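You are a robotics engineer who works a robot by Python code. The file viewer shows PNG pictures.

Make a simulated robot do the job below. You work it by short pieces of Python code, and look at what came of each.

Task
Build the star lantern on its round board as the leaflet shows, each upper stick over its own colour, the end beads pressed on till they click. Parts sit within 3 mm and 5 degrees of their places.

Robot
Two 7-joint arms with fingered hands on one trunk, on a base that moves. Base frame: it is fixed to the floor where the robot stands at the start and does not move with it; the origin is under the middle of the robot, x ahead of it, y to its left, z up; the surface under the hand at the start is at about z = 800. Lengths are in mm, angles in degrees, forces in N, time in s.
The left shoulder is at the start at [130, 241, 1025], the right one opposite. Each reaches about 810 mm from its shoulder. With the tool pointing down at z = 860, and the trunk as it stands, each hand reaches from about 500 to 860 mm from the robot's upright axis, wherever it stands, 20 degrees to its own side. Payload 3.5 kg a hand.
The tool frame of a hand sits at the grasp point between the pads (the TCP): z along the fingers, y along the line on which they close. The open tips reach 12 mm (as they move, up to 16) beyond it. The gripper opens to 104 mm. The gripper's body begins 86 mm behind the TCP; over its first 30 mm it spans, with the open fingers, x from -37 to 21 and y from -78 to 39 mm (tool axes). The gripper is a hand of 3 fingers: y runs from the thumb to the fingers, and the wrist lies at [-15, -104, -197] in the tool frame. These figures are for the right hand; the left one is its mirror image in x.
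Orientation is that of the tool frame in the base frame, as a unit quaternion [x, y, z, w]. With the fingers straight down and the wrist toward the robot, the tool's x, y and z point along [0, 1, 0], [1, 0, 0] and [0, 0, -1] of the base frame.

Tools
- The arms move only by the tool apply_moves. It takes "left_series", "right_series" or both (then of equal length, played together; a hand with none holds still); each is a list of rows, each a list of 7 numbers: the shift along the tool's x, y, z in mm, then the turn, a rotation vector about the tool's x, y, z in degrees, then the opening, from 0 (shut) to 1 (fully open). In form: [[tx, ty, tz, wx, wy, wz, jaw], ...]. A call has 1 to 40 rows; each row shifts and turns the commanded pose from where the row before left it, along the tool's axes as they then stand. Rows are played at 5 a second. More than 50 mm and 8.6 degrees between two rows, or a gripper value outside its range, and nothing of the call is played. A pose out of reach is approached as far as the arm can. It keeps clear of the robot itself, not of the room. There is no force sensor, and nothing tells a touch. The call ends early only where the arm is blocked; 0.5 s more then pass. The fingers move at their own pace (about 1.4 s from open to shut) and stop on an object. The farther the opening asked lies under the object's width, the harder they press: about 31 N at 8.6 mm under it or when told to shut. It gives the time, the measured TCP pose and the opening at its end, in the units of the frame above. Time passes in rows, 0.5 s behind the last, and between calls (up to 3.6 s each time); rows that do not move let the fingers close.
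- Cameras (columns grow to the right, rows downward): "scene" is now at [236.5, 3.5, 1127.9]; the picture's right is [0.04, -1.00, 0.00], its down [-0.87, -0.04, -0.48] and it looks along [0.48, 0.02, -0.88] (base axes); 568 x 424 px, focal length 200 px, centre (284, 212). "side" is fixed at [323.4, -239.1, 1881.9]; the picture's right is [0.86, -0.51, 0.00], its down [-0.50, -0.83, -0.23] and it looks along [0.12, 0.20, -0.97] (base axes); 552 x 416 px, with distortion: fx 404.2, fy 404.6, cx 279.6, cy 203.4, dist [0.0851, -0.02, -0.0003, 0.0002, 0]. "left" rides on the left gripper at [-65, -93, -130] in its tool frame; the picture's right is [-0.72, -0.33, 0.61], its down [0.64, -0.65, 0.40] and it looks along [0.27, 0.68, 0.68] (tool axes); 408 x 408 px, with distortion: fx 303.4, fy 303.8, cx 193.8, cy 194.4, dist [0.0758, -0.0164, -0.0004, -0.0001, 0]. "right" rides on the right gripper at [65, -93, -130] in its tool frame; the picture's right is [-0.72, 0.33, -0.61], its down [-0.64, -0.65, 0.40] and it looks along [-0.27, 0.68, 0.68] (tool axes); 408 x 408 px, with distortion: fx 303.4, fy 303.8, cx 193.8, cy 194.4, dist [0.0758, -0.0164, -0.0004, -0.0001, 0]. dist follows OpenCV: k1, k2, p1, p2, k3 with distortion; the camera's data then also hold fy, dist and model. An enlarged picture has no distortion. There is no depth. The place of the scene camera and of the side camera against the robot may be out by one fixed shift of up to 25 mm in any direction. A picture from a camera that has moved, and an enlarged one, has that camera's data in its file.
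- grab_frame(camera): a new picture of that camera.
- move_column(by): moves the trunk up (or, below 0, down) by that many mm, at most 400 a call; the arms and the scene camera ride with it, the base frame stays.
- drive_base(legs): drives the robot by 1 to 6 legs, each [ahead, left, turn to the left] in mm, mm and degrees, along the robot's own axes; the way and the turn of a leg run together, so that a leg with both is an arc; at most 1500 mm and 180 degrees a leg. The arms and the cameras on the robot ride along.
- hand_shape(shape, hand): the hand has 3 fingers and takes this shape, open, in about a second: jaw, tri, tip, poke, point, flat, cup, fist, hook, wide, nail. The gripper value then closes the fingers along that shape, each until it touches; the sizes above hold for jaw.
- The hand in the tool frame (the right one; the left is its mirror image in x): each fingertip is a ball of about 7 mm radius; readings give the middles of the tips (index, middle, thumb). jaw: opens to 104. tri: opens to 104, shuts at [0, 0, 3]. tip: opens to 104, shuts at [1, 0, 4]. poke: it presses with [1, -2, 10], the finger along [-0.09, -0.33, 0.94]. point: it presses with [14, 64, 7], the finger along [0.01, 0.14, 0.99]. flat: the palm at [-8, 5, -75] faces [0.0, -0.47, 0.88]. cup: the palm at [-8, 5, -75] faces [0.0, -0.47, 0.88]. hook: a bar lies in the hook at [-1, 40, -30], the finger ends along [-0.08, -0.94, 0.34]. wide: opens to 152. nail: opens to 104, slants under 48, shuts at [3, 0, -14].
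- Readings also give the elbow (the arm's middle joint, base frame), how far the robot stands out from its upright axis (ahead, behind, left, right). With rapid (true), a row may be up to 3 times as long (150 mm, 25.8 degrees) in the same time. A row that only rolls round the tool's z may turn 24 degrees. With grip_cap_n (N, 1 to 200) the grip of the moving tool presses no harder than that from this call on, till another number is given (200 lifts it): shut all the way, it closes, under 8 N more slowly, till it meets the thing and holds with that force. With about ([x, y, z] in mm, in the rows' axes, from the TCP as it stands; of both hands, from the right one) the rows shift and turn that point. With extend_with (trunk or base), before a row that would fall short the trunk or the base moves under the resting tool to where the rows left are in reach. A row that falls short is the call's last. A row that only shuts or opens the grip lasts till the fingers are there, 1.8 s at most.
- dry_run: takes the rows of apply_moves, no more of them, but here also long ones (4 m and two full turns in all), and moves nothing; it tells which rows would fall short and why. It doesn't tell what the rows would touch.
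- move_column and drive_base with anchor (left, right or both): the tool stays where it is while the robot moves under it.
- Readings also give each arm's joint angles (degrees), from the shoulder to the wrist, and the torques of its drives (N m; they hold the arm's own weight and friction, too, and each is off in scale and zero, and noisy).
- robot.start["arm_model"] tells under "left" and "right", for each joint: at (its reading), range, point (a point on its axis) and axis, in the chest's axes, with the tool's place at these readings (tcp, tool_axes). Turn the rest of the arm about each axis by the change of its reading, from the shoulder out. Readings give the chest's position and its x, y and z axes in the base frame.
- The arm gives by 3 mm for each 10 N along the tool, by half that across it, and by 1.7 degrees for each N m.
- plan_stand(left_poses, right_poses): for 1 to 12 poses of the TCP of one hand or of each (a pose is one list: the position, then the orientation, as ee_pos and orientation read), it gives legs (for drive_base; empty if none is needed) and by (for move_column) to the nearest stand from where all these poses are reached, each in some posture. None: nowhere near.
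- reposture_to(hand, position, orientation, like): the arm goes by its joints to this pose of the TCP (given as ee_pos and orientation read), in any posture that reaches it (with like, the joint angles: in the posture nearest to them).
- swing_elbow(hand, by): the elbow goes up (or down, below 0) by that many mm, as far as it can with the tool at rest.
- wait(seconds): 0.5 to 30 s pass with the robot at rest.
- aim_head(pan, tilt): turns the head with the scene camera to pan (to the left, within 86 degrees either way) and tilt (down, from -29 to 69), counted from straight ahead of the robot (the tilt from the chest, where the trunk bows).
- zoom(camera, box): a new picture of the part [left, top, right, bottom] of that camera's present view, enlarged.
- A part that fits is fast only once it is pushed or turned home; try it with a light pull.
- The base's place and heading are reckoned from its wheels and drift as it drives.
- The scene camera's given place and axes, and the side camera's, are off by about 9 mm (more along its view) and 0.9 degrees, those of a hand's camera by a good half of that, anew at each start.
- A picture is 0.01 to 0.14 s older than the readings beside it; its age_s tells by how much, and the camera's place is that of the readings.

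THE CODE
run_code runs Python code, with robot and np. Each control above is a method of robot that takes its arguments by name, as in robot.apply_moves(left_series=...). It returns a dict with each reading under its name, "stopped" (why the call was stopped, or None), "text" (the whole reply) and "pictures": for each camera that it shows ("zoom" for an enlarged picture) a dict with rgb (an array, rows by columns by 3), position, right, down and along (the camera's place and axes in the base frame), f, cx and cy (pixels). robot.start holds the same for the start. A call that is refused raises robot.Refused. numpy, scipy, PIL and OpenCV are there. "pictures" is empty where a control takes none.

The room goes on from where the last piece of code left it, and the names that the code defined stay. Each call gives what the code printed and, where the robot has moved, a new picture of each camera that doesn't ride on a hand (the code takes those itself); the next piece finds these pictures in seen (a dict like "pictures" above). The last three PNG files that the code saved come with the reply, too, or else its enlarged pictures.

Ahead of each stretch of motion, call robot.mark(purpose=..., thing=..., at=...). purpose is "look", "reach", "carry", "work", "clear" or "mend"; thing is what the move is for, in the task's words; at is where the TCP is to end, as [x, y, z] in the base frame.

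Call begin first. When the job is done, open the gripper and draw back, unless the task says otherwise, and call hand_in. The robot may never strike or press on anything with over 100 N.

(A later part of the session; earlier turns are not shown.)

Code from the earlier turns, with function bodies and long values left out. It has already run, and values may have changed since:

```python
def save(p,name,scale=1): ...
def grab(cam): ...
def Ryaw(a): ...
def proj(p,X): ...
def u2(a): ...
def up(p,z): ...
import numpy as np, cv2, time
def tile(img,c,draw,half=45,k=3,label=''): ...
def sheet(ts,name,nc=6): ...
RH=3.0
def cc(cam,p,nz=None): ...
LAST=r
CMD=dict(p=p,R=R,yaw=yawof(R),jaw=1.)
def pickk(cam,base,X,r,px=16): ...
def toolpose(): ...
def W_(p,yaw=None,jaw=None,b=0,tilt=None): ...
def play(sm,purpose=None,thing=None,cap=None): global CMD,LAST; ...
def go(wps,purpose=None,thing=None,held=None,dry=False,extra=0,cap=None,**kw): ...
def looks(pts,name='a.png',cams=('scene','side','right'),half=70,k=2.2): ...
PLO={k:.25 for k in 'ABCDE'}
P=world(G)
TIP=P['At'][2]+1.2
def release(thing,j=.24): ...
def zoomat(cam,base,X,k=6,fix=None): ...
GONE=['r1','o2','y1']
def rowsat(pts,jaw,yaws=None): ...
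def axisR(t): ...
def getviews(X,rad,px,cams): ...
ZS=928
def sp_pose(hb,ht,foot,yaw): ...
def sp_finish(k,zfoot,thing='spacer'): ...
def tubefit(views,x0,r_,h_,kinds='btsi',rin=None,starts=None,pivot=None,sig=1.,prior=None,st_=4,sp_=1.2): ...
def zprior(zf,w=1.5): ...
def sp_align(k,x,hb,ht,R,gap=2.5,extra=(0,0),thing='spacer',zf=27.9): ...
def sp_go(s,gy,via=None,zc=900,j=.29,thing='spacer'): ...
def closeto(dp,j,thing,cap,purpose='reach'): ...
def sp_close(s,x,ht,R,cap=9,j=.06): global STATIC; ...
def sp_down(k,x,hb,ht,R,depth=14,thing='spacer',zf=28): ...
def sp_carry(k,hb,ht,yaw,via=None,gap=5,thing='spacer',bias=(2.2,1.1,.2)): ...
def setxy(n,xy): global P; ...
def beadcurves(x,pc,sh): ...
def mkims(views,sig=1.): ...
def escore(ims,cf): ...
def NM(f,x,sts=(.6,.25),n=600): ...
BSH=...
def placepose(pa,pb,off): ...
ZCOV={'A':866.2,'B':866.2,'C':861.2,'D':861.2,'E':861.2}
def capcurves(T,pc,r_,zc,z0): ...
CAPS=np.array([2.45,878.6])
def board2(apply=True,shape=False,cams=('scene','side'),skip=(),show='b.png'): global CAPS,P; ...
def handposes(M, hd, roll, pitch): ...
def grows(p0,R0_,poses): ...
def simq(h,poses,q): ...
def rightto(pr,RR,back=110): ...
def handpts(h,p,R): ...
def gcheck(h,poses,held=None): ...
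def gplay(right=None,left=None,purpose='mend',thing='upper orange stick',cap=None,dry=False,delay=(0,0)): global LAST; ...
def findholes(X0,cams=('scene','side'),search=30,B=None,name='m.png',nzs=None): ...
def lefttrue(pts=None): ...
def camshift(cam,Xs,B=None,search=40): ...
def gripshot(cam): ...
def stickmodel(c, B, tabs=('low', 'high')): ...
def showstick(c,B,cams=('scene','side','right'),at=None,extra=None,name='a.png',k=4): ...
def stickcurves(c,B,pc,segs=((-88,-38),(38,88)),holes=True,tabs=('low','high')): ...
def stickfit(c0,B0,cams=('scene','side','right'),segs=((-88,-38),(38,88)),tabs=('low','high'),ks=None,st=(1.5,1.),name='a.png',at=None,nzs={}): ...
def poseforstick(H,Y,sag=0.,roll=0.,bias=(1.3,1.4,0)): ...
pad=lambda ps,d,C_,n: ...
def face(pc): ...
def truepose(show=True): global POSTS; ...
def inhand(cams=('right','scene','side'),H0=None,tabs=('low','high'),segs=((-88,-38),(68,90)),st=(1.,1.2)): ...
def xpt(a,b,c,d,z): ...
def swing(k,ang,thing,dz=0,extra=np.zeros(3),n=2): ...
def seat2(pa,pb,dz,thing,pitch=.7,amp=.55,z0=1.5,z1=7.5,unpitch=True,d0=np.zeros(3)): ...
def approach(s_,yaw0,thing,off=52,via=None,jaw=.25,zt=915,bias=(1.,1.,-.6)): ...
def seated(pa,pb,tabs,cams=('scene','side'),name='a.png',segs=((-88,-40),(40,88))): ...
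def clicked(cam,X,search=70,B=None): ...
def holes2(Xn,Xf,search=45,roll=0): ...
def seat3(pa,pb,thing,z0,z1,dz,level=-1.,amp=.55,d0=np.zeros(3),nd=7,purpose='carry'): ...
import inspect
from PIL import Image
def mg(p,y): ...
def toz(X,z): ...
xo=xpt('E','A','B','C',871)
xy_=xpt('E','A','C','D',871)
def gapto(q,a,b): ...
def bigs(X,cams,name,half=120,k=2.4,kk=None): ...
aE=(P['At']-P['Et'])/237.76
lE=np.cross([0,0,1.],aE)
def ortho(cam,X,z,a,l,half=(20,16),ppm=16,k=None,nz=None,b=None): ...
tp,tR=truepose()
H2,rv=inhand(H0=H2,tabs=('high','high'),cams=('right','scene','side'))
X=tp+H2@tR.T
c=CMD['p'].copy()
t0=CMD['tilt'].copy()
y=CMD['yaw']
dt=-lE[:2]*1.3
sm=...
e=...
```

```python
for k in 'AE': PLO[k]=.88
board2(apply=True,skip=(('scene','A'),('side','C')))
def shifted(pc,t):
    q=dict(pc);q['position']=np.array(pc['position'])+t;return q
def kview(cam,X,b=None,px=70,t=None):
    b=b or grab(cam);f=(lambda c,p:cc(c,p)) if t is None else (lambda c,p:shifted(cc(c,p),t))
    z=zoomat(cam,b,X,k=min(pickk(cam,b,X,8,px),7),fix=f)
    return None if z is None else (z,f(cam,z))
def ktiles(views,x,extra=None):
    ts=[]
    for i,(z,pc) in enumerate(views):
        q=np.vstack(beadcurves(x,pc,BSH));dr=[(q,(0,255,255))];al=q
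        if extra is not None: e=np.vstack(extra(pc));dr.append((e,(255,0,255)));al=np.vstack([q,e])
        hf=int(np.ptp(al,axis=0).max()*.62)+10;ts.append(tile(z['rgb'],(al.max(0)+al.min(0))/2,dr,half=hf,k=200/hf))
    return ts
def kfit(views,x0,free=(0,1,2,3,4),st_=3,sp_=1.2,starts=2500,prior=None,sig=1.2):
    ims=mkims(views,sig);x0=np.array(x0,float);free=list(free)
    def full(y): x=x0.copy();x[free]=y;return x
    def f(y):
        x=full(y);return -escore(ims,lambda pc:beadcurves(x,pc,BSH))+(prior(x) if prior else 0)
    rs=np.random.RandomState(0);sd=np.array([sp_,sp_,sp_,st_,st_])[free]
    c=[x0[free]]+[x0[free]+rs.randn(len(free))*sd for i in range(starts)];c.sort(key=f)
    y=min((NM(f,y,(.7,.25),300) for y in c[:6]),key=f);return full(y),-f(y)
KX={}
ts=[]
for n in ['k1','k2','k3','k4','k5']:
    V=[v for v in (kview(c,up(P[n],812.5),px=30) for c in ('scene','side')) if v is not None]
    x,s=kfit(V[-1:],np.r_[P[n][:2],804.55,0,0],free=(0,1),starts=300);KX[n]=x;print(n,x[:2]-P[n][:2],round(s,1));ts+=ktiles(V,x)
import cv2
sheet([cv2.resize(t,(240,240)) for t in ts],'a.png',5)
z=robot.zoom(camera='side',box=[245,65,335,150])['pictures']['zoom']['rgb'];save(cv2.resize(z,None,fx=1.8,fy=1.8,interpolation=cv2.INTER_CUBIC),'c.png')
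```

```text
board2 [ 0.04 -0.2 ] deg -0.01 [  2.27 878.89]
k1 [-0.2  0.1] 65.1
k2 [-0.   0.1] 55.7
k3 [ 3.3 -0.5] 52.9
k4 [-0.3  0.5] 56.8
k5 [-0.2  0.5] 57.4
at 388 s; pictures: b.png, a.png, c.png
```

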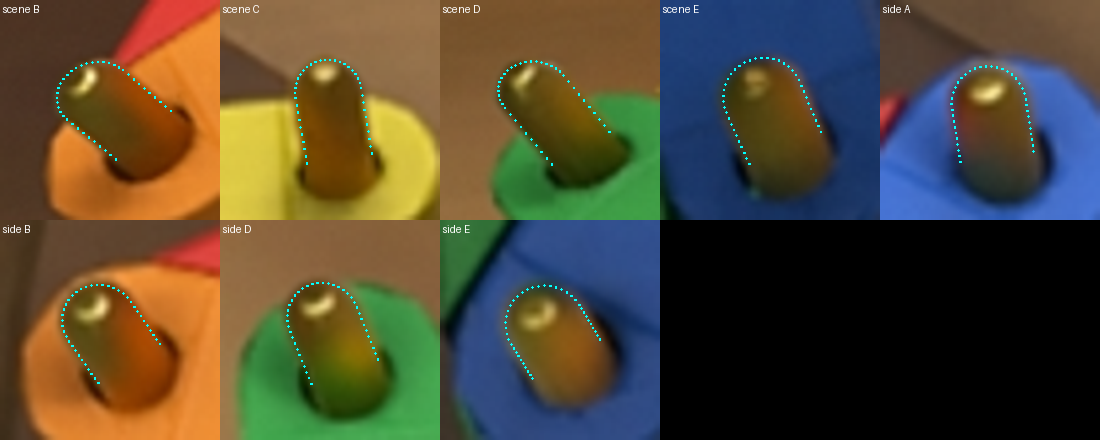

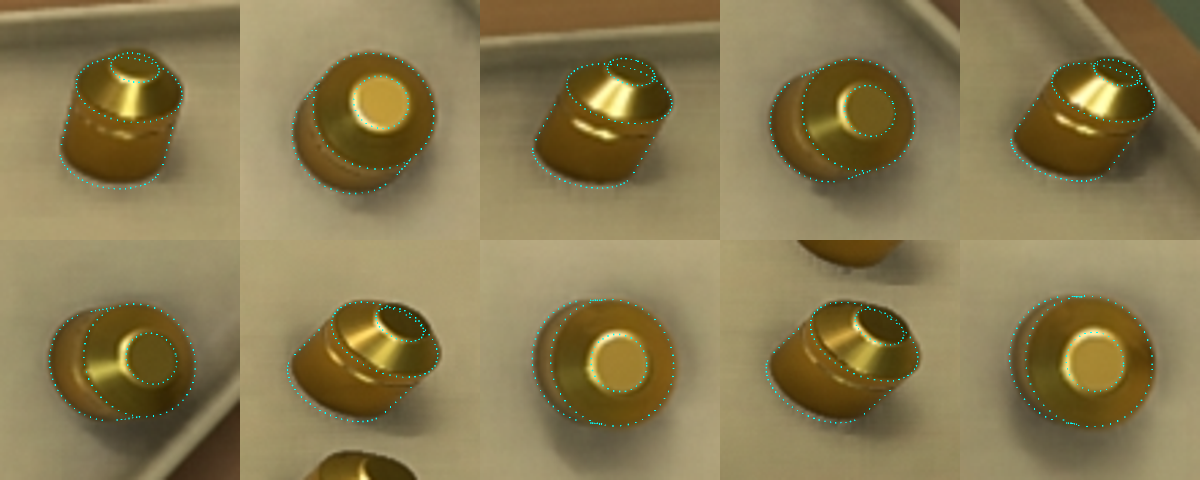

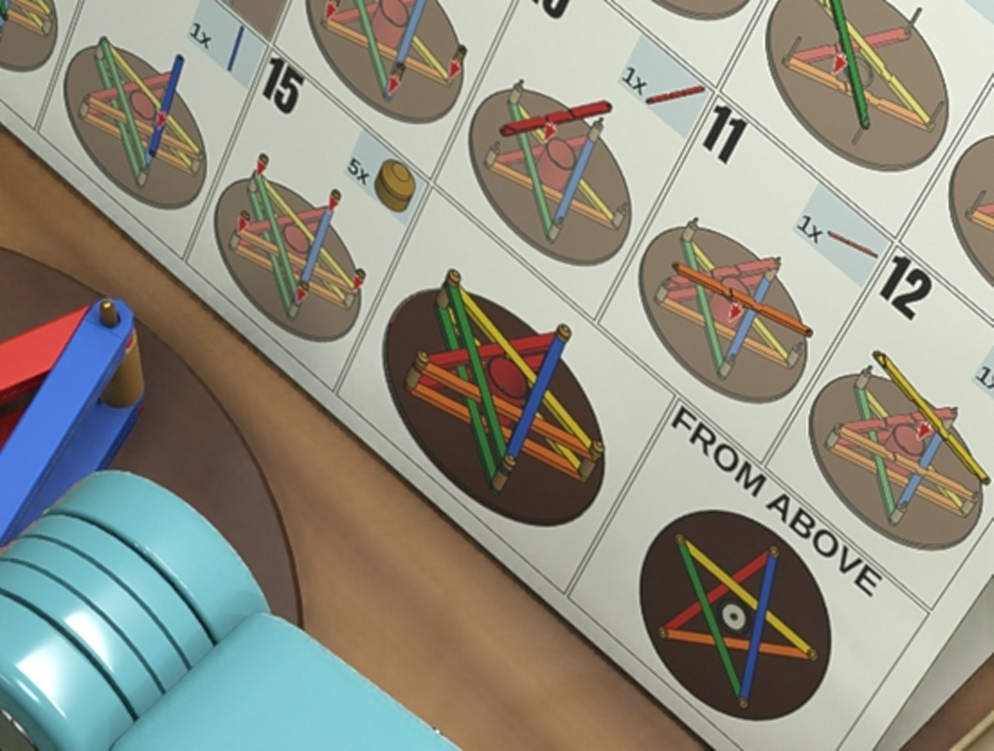

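```python
for n in KX: setxy(n,KX[n][:2])
ZG=819.3
def kmeas(x0,tilt=False,name='a.png',others=('scene',),**kw):
    p,R=toolpose();v=kview('right',x0[:3]+[0,0,8])
    x,s=kfit([v],x0,free=(0,1,2,3,4) if tilt else (0,1,2),**kw)
    hb=(x[:3]-p)@R;ht=hb+15.9*axisR(x[3:5])[:,2]@R
    ts=ktiles([v],x)
    for c in others:
        w=kview(c,x[:3]+[0,0,8],px=30)
        if w is not None: ts+=ktiles([w],x)
    sheet(ts,name,4)
    with np.printoptions(precision=2): print('bead',x,'score',round(s,1),'tool foot',hb,'top',ht)
    return x,hb,ht,R
def k_go(n,gy,via=None,zc=None,j=.29,bias=(1.7,1.3,-1.6),dz=1.5):
    gp=up(P[n],ZG+dz)+2.5*u2(gy+90)-.6*u2(gy);c=CMD['p'];g=gp-np.array(bias)
    wps=[W_(up(c,zc or c[2]+22),jaw=CMD['jaw'],b=8),W_(up(c,ZS+6),tilt=[0,0],b=14)]+(via or [])+[W_(up(g,905),gy,j,b=60),W_(g,gy,j)]
    go(wps,'reach','brass bead',vend=6)
    return kmeas(np.r_[P[n][:2],804.55,0,0],sp_=1.5,prior=lambda x:.5*(x[2]-805.)**2)
x,hb,ht,R=k_go('k5',112,zc=898)
```

```text
rows 20 t 392.1 stopped None | cmd [ 464.91 -365.66  822.4 ] 112.0 meas-cmd [ 0.69  2.06 -1.4 ] [ 0.04 -0.23  0.15] w 27.5 
  tips [[5.8, 22.4, 3.2], [-11.0, 21.4, 4.4], [-0.5, -22.8, 3.4]] q [98.6, 111.7, -109.1, 95.2, 126.8, -76.5, -108.4] chest [38.1, -11.1, 1130.3]
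bead [ 468.79 -364.33  805.99    0.      0.  ] score 49.9 tool foot [-2.62 -1.87 15.02] top [-2.69 -1.88 -0.88]
at 392 s; pictures: scene, side, a.png
```

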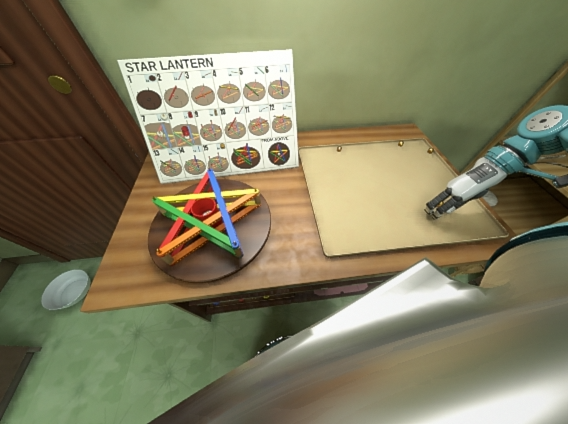

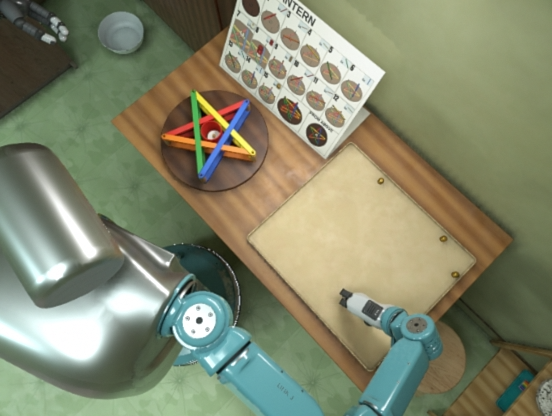

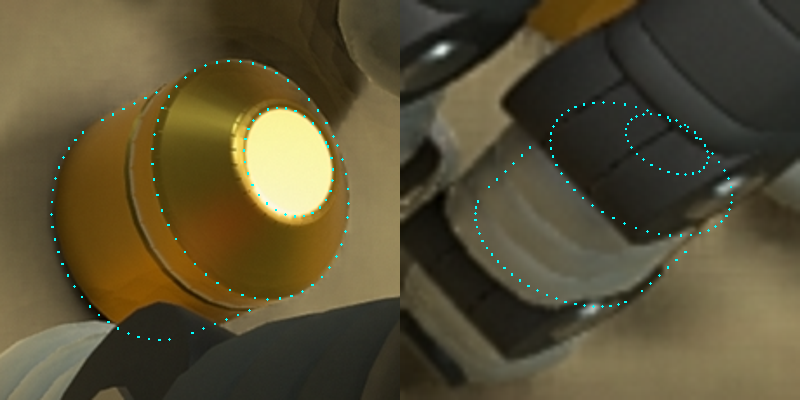

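```python
def beadcurves(x,pc,sh):
    r0,r1,z1,z2,r2,z3=sh
    c=x[:3];A=axisR(x[3:5]) if len(x)>3 else np.eye(3);out=[]
    v=(pc['position']-c)@A;a0=np.arctan2(v[1],v[0])
    def circ(r,z,a): return proj(pc,c+np.c_[r*np.cos(a),r*np.sin(a),z+0*a]@A.T)
    out.append(circ(r0,0,a0+np.linspace(-1.3,1.3,25)))
    out.append(circ(r1,z2,a0+np.linspace(-3.1,3.1,50)))
    out.append(circ(r2,z3,a0+np.linspace(-3.1,3.1,30)))
    if np.linalg.norm(pc['position']-c)<260: out.append(circ(r1,z1,a0+np.linspace(-1.2,1.2,14)))
    if np.linalg.norm(v[:2])>r0+1:
      for sg in (1,-1):
        a=a0+sg*np.arccos(r0/np.linalg.norm(v[:2]));zz=np.linspace(.5,z1-1,7)
        out.append(proj(pc,c+np.c_[r0*np.cos(a)+0*zz,r0*np.sin(a)+0*zz,zz]@A.T))
    return out
v=kview('right',x[:3]+[0,0,8]);ims=mkims([v],1.)
def f(y): return -escore(ims,lambda pc:beadcurves(np.r_[y[:3],0,0],pc,[y[3],7.8,y[4],y[5],y[6],y[7]]))+.5*(y[2]-805.5)**2
rs=np.random.RandomState(1);y0=np.r_[x[:3],7.7,9,12,3.5,15.9]
c_=sorted([y0+rs.randn(8)*[.3,.3,.3,.1,.4,.3,.2,.3] for i in range(1500)],key=f)
ys=sorted((NM(f,y,(.3,.1),900) for y in c_[:5]),key=f)
with np.printoptions(precision=2):
    for y in ys: print(y,round(f(y),1))
y=ys[0];B0=list(BSH);BSH=[y[3],7.8,y[4],y[5],y[6],y[7]]
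q=np.vstack(beadcurves(np.r_[y[:3],0,0],v[1],BSH));save(tile(v[0]['rgb'],(q.max(0)+q.min(0))/2,[(q,(0,255,255))],half=95,k=4.5),'a.png');print(BSH)
```

```text
[ 468.63 -364.96  806.31    7.47    9.84   12.45    3.44   16.32] -62.0
[ 468.66 -364.81  806.4     7.68    9.52   12.17    3.44   16.04] -61.7
[ 468.68 -364.75  806.33    7.68    9.51   12.16    3.45   16.04] -61.7
[ 468.69 -364.67  806.24    7.69    9.48   12.15    3.45   16.03] -61.7
[ 468.7  -364.59  806.58    7.62    9.71   11.72    3.45   15.61] -59.7
[np.float64(7.474354321750264), 7.8, np.float64(9.835393168584085), np.float64(12.449499957716558), np.float64(3.43992970124372), np.float64(16.315845142690222)]
at 392 s; pictures: a.png
```

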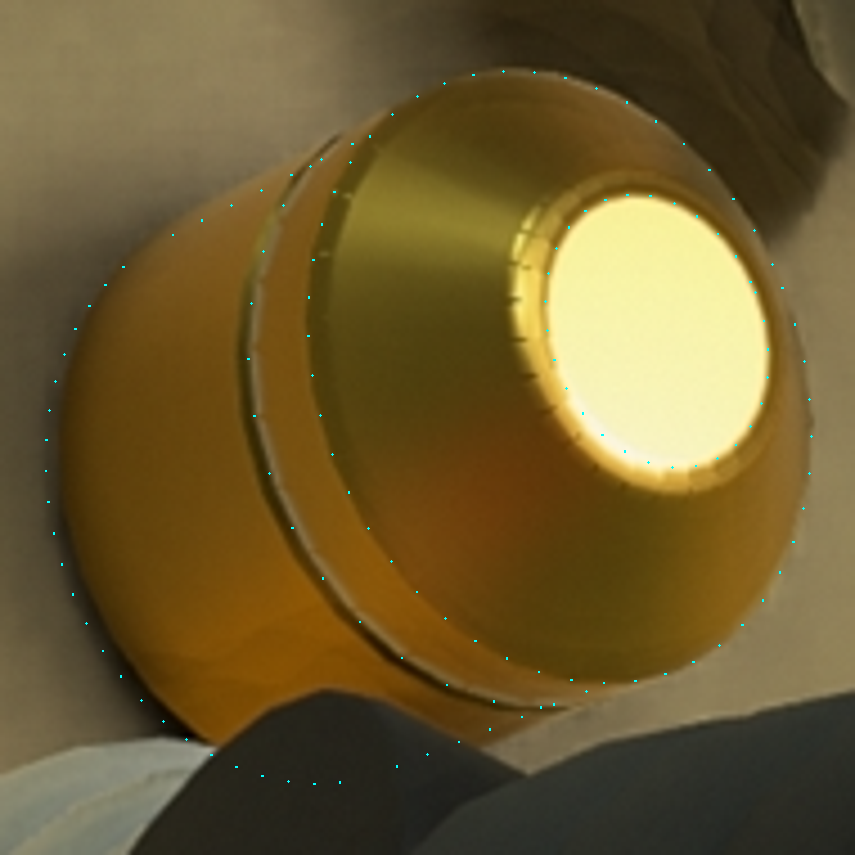

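```python
BSH=[7.6,7.8,9.25,11.9,3.45,15.75]
def k_close(n,x,hb,R,cap=9,j=.078,zt=14.75):
    p=toolpose()[0];hz=.6*hb[2]+.4*(p[2]-804.55-.5)
    ray=hb-np.array([65,-93,-130.]);h=hb+ray*(hz-hb[2])/ray[2]
    e=np.array([h[0]+2.5,h[1]-.5,h[2]-zt]);d=R@e;print('foot',h,'shift',d)
    if np.linalg.norm(d)<1.0: d*=0
    if n not in GONE: GONE.append(n)
    closeto(d,j,'brass bead',cap)
    p,R=toolpose()
    return kmeas(np.r_[p+R@[-2.3,0,zt],0,0],tilt=True,sp_=1.,st_=2.5,starts=3000,prior=zprior(zt,.4))
x,hb,ht,R=kmeas(np.r_[x[:3],0,0],sp_=.7,starts=800,prior=lambda x:.5*(x[2]-805.)**2)
x,hb,ht,R=k_close('k5',x,hb,R)
Image.fromarray(gripshot('right')).resize((816,816),Image.LANCZOS).save('b.png')
```

```text
bead [ 468.74 -364.41  806.2     0.      0.  ] score 57.5 tool foot [-2.54 -1.92 14.81] top [-2.61 -1.93 -1.09]
foot [-2.8 -1.6 15.3] shift [ 1.  -1.9 -0.5]
rows 3 t 393.7 stopped None | cmd [ 465.96 -367.54  821.89] 112.0 meas-cmd [ 2.34  1.44 -1.59] [ 0.04 -0.23  0.15] w 8.7 
  tips [[6.1, 12.0, 3.1], [-10.9, 12.0, 4.0], [0.1, -13.0, 2.4]] q [98.6, 111.5, -109.1, 94.6, 127.0, -76.7, -108.8] chest [38.2, -11.0, 1130.2]
bead [ 468.99 -364.14  805.1    -1.72   -0.49] score 43.8 tool foot [-1.32  1.57 15.2 ] top [-1.44  2.05 -0.69]
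at 394 s; pictures: scene, side, a.png, b.png
```

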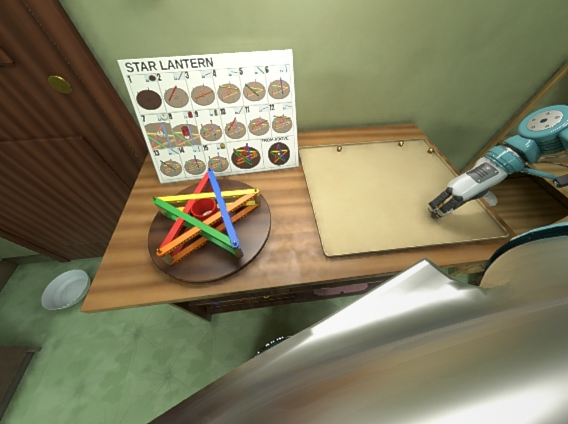

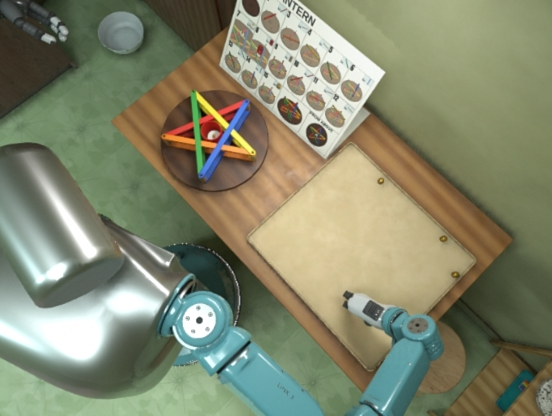

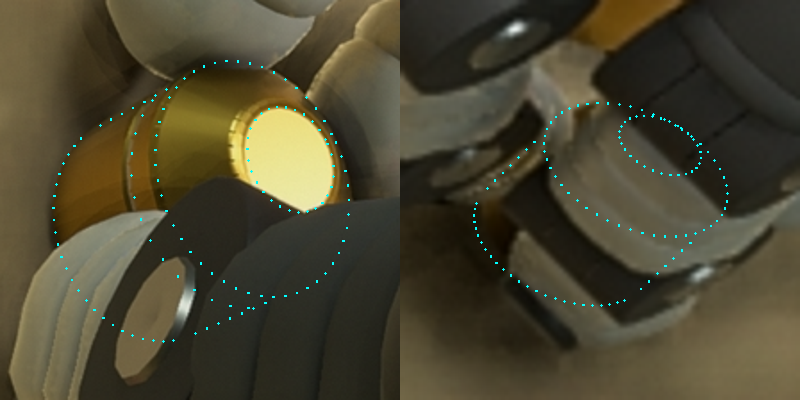

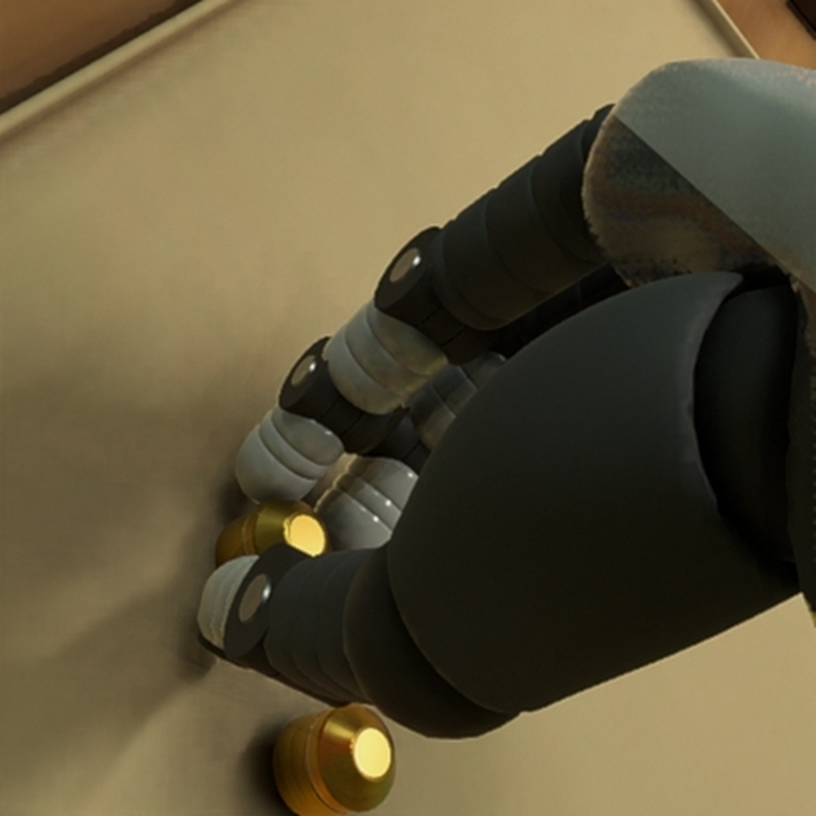

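```python
def k_carry(k,hb,yaw,via=None,gap=11,bias=(2.,1.2,-.5),j=.07,tilt=(0,0)):
    t=np.array(tilt,float);T=up(P[k+'t'],TIP+gap)-axisR(t)@Ryaw(yaw)@hb-np.array(bias);c=CMD['p']
    wps=[W_(up(c,ZS+6),jaw=j,b=60)]+(via or [])+[W_(up(T,ZS+8),yaw,j,tilt=t,b=22),W_(T,yaw,j,tilt=t)]
    go(wps,'carry','brass bead',vend=5)
CSH={}
def postshift(cam,b,k,rng=2.,t0=None):
    t0=np.zeros(3) if t0 is None else t0;X=up(P[k+'t'],878)
    z=zoomat(cam,b,X,k=min(7,pickk(cam,b,X,8,70)),fix=lambda c,p:shifted(cc(c,p),t0))
    if z is None: return None
    pc=cc(cam,z);v=pc['position']-X;v/=np.linalg.norm(v);e1=np.cross([0,0,1.],v);e1/=np.linalg.norm(e1);e2=np.cross(v,e1)
    im=mkims([(z,pc)],1.)[0]
    f=lambda y:-escore([(im[0],im[1],shifted(pc,t0+y[0]*e1+y[1]*e2))],lambda q:capcurves(P[k+'t'],q,*CAPS,871.2))+.06*(y@y)*(2/rng)**2
    g=sorted((np.array([a,c]) for a in np.arange(-rng,rng+.01,.3) for c in np.arange(-rng,rng+.01,.3)),key=f);y=NM(f,g[0],(.3,.1),150)
    return t0+y[0]*e1+y[1]*e2,-f(y),v
def k_look(k,hb,cams=('scene','left'),name='a.png',post=True,zw=.4):
    p,R=toolpose();b=grab('right')
    t,s,v=postshift('right',b,k,2.6) if post else (np.zeros(3),0,np.array([0,0,1.]))
    X0=p+t+R@hb;Vr=kview('right',X0+[0,0,4],b=b,px=55,t=t)
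    tz=R[:,2];tl=np.degrees([tz[1],-tz[0]])
    x,sc=kfit([Vr],np.r_[X0,tl],sp_=.9,st_=2.2,starts=2500,prior=lambda x:zw*(((x[:3]-p-t)@R)[2]-hb[2])**2+.02*np.sum((x[3:]-tl)**2))
    hb2=(x[:3]-p-t)@R;VO=[]
    for c in cams:
        bb=grab(c);r=postshift(c,bb,k,6. if (c=='left' and c not in CSH) else 1.5,CSH.get(c)) if post else (CSH.get(c,np.zeros(3)),0)
        if r is None: continue
        if c=='left' and c not in CSH: CSH[c]=r[0]
        w=kview(c,x[:3]+[0,0,2],b=bb,px=40,t=r[0]);VO.append(w)
        with np.printoptions(precision=2): print(c,'shift',r[0],round(r[1],1))
    ims=mkims(VO,1.);ss=np.arange(-3,3.01,.1)
    sco=np.array([escore(ims,lambda pc:beadcurves(np.r_[x[:3]+a*v,x[3:]],pc,BSH)) for a in ss]);a=ss[np.argmax(sco-.25*ss**2)] if VO and post else 0
    x2=np.r_[x[:3]+a*v,x[3:]];ex=lambda pc:capcurves(P[k+'t'],pc,*CAPS,871.2)
    sheet(ktiles([(Vr[0],shifted(Vr[1],a*v))]+VO,x2,ex),name,4)
    with np.printoptions(precision=2): print('hand shift',t,round(s,1),'slide',round(a,2),'| foot-post',x2[:3]-up(P[k+'t'],871.2),'tilt',x2[3:],'tool foot',hb2,'score',round(sc,1))
    return x2,hb2,R
hb0=np.array([-2.,1.,15.2])
k_carry('E',hb0,130)
x,hb,R=k_look('E',hb0)
```

```text
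rows 21 t 398.6 stopped None | cmd [304.52 123.04 908.1 ] 130.0 meas-cmd [ 2.58  2.76 -0.4 ] [-0.15  0.07 -0.12] w 7.3 
  tips [[6.7, 11.2, 3.7], [-10.4, 11.0, 4.4], [0.0, -11.8, 2.8]] q [97.7, 37.9, -89.8, 122.8, 96.0, -54.0, -16.1] chest [39.7, -10.1, 1128.5]
scene shift [0.49 0.25 0.32] 27.2
left shift [-0.3  -1.49  1.63] 26.7
hand shift [-1.13  2.7   1.99] 17.5 slide -2.7 | foot-post [ 0.48  4.13 21.54] tilt [-0.79 -2.38] tool foot [-1.88 -1.04 14.74] score 31.4
at 399 s; pictures: scene, side, a.png
```

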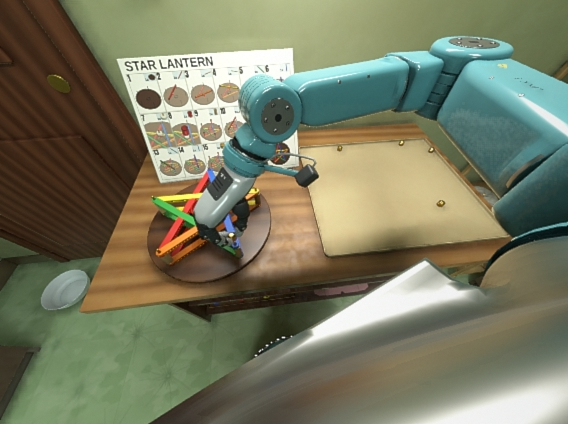

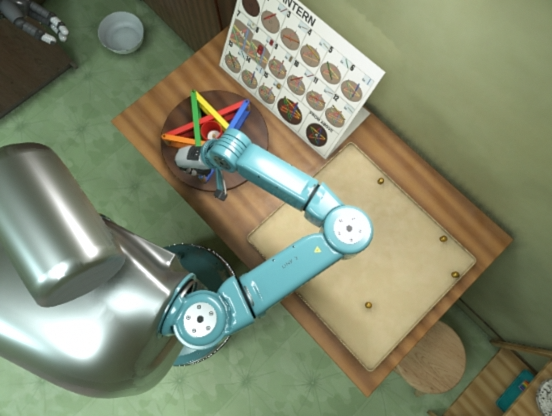

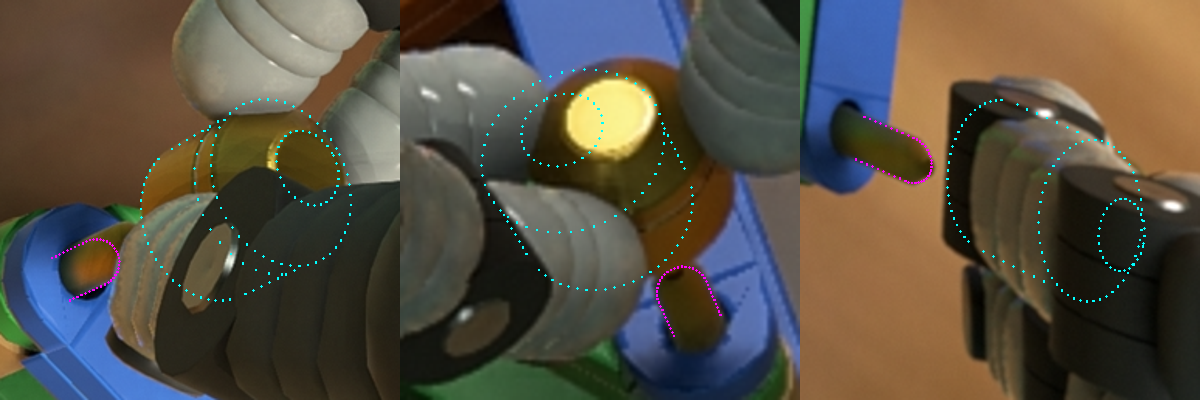

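```python
TOPD={'A':'E','E':'A','B':'C','C':'D','D':'E'}
def endcurves(k,pc,o=np.zeros(2),zs=4.5):
    T=up(P[k+'t'],871.2);d=P[TOPD[k]+'t']-P[k+'t'];a0=np.arctan2(d[1],d[0]);c=T+np.r_[o,0]
    v=pc['position']-T;av=np.arctan2(v[1],v[0])
    circ=lambda r,a:proj(pc,c+np.c_[r*np.cos(a),r*np.sin(a),0*a])
    out=[circ(RH,av+np.linspace(-1.9,1.9,22)),circ(6.9,a0+np.pi+np.linspace(-1.5,1.5,26))]
    e1=np.array([-np.sin(av),np.cos(av),0]);zz=np.linspace(0,zs,9)
    for sg in (1,-1): out.append(proj(pc,T+sg*CAPS[0]*e1+zz[:,None]*[0,0,1.]))
    return out
def k_look(k,hb,cams=('scene',),name='a.png',zw=.4,onpost=False,tw=.8):
    p,R=toolpose();b=grab('right');X0=p+R@hb
    Vr=kview('right',X0+[0,0,4],b=b,px=60);Ve=kview('right',up(P[k+'t'],872),b=b,px=50)
    ir=mkims([Vr],1.2)[0];ie=mkims([Ve],1.2)[0]
    def ft(y): return -escore([(ie[0],ie[1],shifted(ie[2],y[:3]))],lambda q:endcurves(k,q,y[3:5]))+tw*(y[:3]@y[:3])*.5+3*(y[3:5]@y[3:5])
    rs=np.random.RandomState(0)
    if not onpost:
        c_=sorted([rs.randn(5)*[1,1,1,.3,.3] for i in range(700)],key=ft);y=min((NM(ft,y,(.4,.15),250) for y in c_[:3]),key=ft)
    else: y=np.zeros(5)
    tz=R[:,2];tl=np.degrees([tz[1],-tz[0]])
    xr,sc=kfit([Vr],np.r_[X0,tl],sp_=.9,st_=2.2,starts=1500,prior=lambda x:zw*(((x[:3]-p)@R)[2]-hb[2])**2+.02*np.sum((x[3:]-tl)**2))
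    VO=[]
    for c in cams:
        bb=grab(c);r=(CSH.get(c+k,np.zeros(3)),0) if onpost else postshift(c,bb,k,1.2,CSH.get(c))
        if r is None: continue
        if not onpost: CSH[c+k]=r[0]
        VO.append(kview(c,xr[:3]+[0,0,2],b=bb,px=40,t=r[0]))
        with np.printoptions(precision=2): print(c,'shift',r[0],round(r[1],1))
    io=mkims(VO,1.)
    def f(w):
        xh=w[:5];t=w[5:8];xw=np.r_[xh[:3]+t,xh[3:]]
        return -escore([ir],lambda pc:beadcurves(xh,pc,BSH))-escore(io,lambda pc:beadcurves(xw,pc,BSH))+(tw*(t@t)*.5 if onpost else ft(w[5:]))+zw*(((xh[:3]-p)@R)[2]-hb[2])**2+.02*np.sum((xh[3:]-tl)**2)
    w0=np.r_[xr,y];c_=sorted([w0]+[w0+rs.randn(10)*[.3,.3,.3,1.2,1.2,.6,.6,.6,.15,.15] for i in range(700)],key=f)
    w=min((NM(f,w,(.4,.15),700) for w in c_[:3]),key=f);t=w[5:8];x2=np.r_[w[:3]+t,w[3:5]];hb2=(w[:3]-p)@R
    ts=ktiles([(Vr[0],shifted(Vr[1],t))],x2)
    q=np.vstack(endcurves(k,shifted(Ve[1],t),w[8:]));ts.append(tile(Ve[0]['rgb'],q.mean(0),[(q,(255,0,255))],half=70,k=200/70))
    ts+=ktiles(VO,x2,lambda pc:capcurves(P[k+'t'],pc,*CAPS,871.2));sheet(ts,name,4)
    with np.printoptions(precision=2): print('hand shift',t,'(alone',y[:3],') | foot-post',x2[:3]-up(P[k+'t'],871.2),'tilt',x2[3:],'tool foot',hb2,'score',round(-f(w),1))
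    return x2,hb2,R
x,hb,R=k_look('E',np.array([-1.9,-.8,14.9]))
```

```text
scene shift [0.48 0.26 0.32] 27.1
hand shift [-0.88  0.59  0.61] (alone [-0.94  0.65  0.18] ) | foot-post [ 0.94 -0.03 23.57] tilt [ 0.93 -1.97] tool foot [-1.58 -1.45 13.54] score 121.3
at 399 s; pictures: a.png
```

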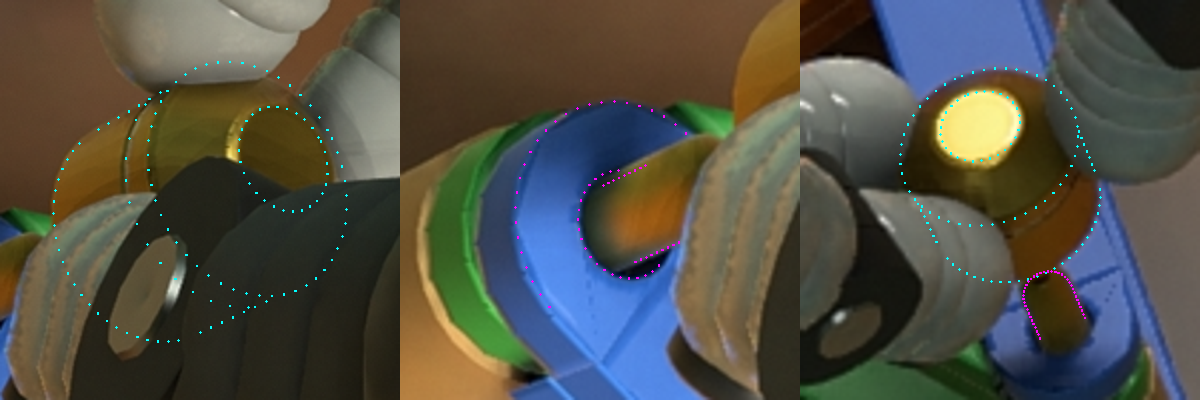

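```python
def k_down(k,x,hb,R,zto=6.,kt=.5):
    p=x[:3]-R@hb;dt=-x[3:5]*kt
    e=up(P[k+'t'],x[2])-(p+axisR(dt)@R@hb);e[2]=0
    c=CMD['p']+e;t=CMD['tilt']+dt;h=x[2]-871.2;print('corr',e,dt)
    hs=[h-(h-11.5)*.35,h-(h-11.5)*.75,11.5,9.5,(9.5+zto)/2,zto] if h>15 else [max(h-1.,11.),9.5,(9.5+zto)/2,zto]
    play(np.array([np.r_[c-[0,0,h-a],CMD['yaw'],CMD['jaw'],t] for a in hs]),'carry','brass bead')
k_down('E',x,hb,R)
x,hb,R=k_look('E',hb,onpost=True)
looks([up(P['Et'],878)],'b.png',cams=('scene','right','left'),half=110,k=1.9)
```

```text
corr [-0.7  0.1  0. ] [-0.5  1. ]
rows 6 t 400.3 stopped None | cmd [303.81 123.18 890.54] 130.0 meas-cmd [ 1.79  1.12 -0.14] [ 0.22  0.02 -0.12] w 7.3 
  tips [[6.7, 11.2, 3.7], [-10.4, 11.0, 4.4], [0.0, -11.8, 2.8]] q [95.2, 38.0, -90.8, 122.1, 94.7, -52.7, -17.3] chest [39.7, -10.1, 1128.5]
scene shift [0.48 0.26 0.32] 0
hand shift [0.44 0.81 0.49] (alone [0. 0. 0.] ) | foot-post [-0.68 -0.74  6.51] tilt [-1.16 -2.67] tool foot [-1.03 -0.21 13.16] score 92.4
at 400 s; pictures: scene, side, a.png, b.png
```

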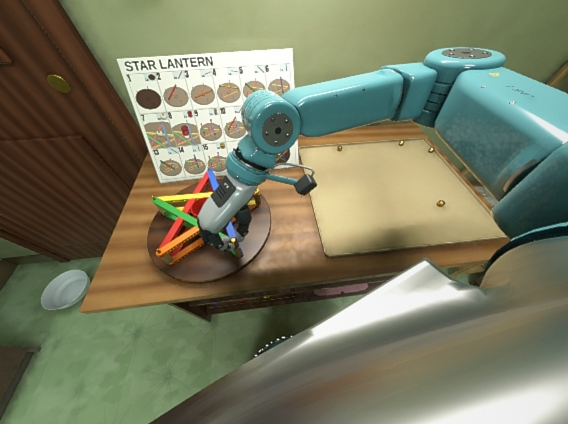

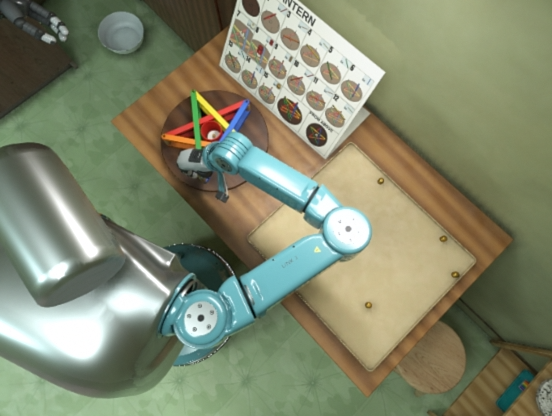

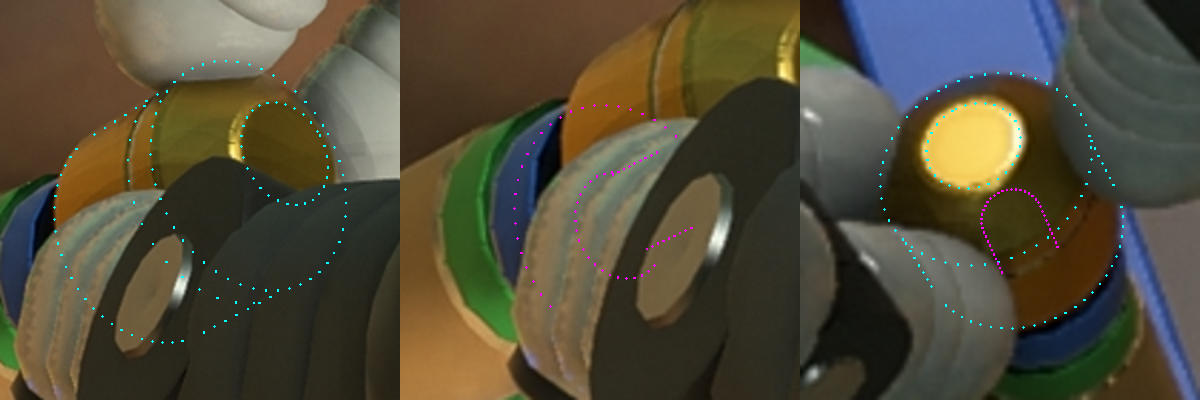

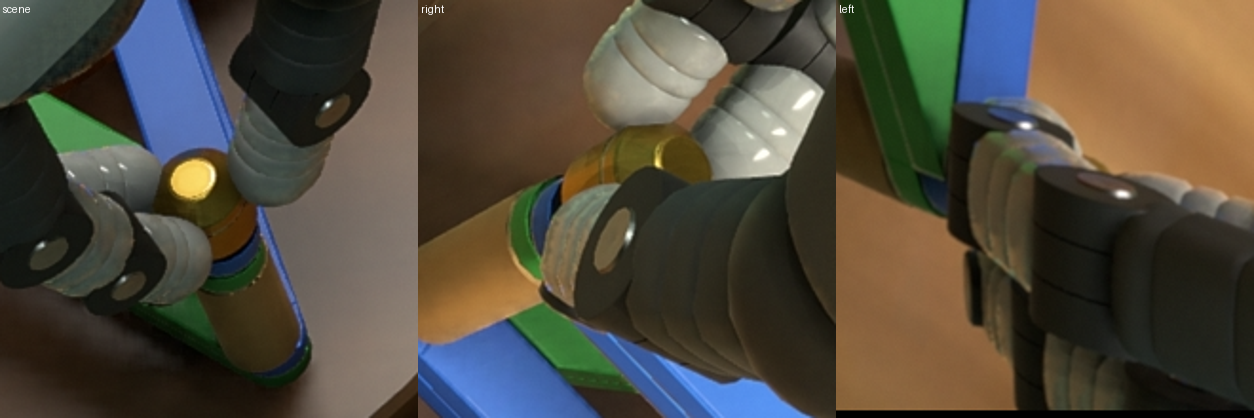

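```python
c=CMD['p'].copy();e=np.array([.4,.4,0])
play(rowsat([c+e-[0,0,1.5],c+e-[0,0,3.5],c+e-[0,0,5.5],c+e-[0,0,7.5]],[.06,.045,.045,.045]),'work','brass bead',cap=18)
print(LAST['right_joint torques'])
x,hb,R=k_look('E',hb,onpost=True,zw=.15)
looks([up(P['Et'],878)],'b.png',cams=('scene','right','left'),half=110,k=1.9)
```

```text
rows 4 t 401.7 stopped None | cmd [304.21 123.58 883.04] 130.0 meas-cmd [2.69 2.42 3.76] [ 0.51 -0.11 -0.13] w 7.6 
  tips [[5.7, 9.9, 4.5], [-10.6, 10.8, 3.6], [0.0, -11.8, 2.8]] q [94.7, 37.9, -91.0, 121.9, 94.0, -52.3, -17.4] chest [39.3, -10.5, 1128.6]
[8.9, -0.39, 3.66, 0.79, -0.27, 0.22, -0.04]
scene shift [0.48 0.26 0.32] 0
hand shift [ 0.73 -0.03  0.38] (alone [0. 0. 0.] ) | foot-post [-0.01 -0.17  4.04] tilt [-0.91 -3.48] tool foot [-0.05  0.14 11.94] score 89.0
at 402 s; pictures: scene, side, a.png, b.png
```

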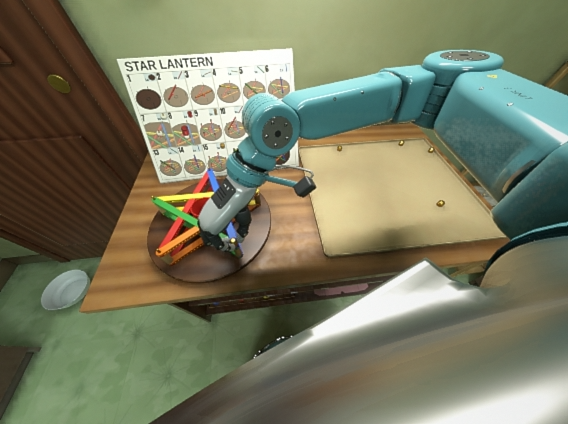

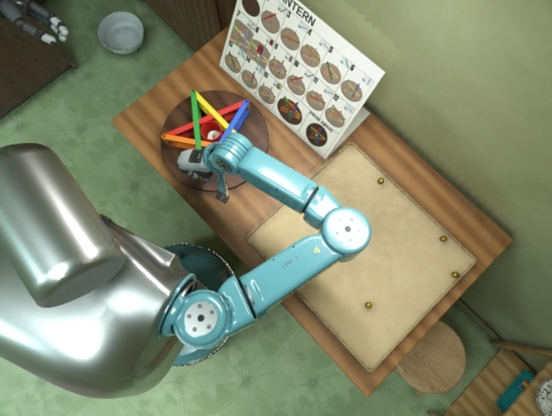

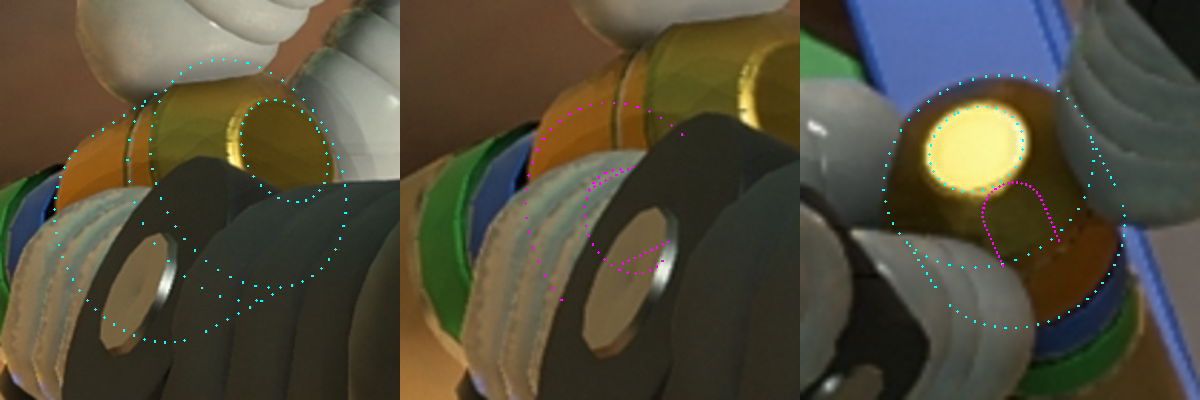

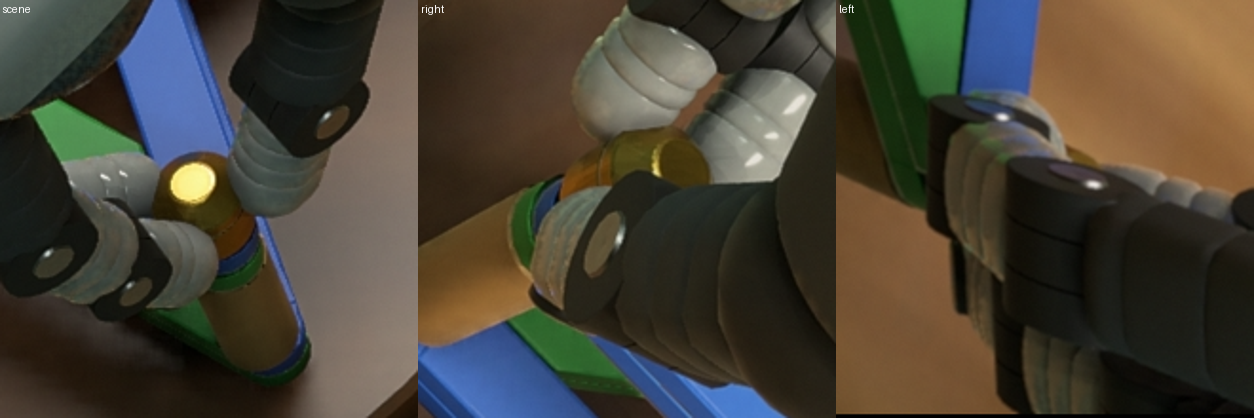

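```python
def k_height(k,cams=('scene',),name='c.png',z0=2.,show=True):
    V=[kview(c,up(P[k+'t'],880),px=45,t=CSH.get(c+k,CSH.get(c))) for c in cams];V=[v for v in V if v is not None]
    ims=mkims(V,1.);T=P[k+'t']
    def X_(y): return np.r_[T[0]+y[1],T[1]+y[2],871.2+y[0],y[3],y[4]]
    f=lambda y:-escore(ims,lambda pc:beadcurves(X_(y),pc,BSH))+12*(y[1]**2+y[2]**2)+.3*(y[3]**2+y[4]**2)
    g=sorted((np.r_[z,0,0,0,0] for z in np.arange(-1.5,9,.25)),key=f);y=min((NM(f,a,(.3,.1),300) for a in g[:3]),key=f)
    with np.printoptions(precision=2): print(k,'foot above stick',y,'score',round(-f(y),1))
    ts=ktiles(V,X_(y))
    if show: sheet(ts,name,4)
    return y,ts
k_height('E')
c=CMD['p'].copy()
play(rowsat([c,c-[0,0,1.5],c-[0,0,3.]],[.015,.015,.015]),'work','brass bead',cap=28)
print(LAST['right_joint torques'])
k_height('E')
x,hb,R=k_look('E',hb,onpost=True,zw=.15)
looks([up(P['Et'],878)],'b.png',cams=('scene','right','left'),half=110,k=1.9)
```

```text
E foot above stick [ 3.34 -0.05  0.09 -0.06 -0.4 ] score 55.3
rows 3 t 402.9 stopped None | cmd [304.21 123.58 880.04] 130.0 meas-cmd [2.59 0.22 0.36] [ 0.41 -0.15 -0.12] w 1.6 
  tips [[6.7, -3.9, -0.9], [-10.9, -2.5, -1.8], [0.3, 11.3, -5.7]] q [94.1, 38.0, -91.4, 121.6, 93.3, -52.0, -17.8] chest [40.0, -10.3, 1128.4]
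[9.91, -2.26, 5.76, 2.38, 0.65, 1.11, 0.09]
E foot above stick [ 3.86 -0.02  0.04 -0.    0.22] score 31.6
scene shift [0.48 0.26 0.32] 0
hand shift [0.08 1.13 0.36] (alone [0. 0. 0.] ) | foot-post [-2.13  0.12 -3.29] tilt [2.58 3.18] tool foot [ 0.14  2.06 12.87] score 65.6
at 403 s; pictures: scene, side, c.png, a.png, b.png
```

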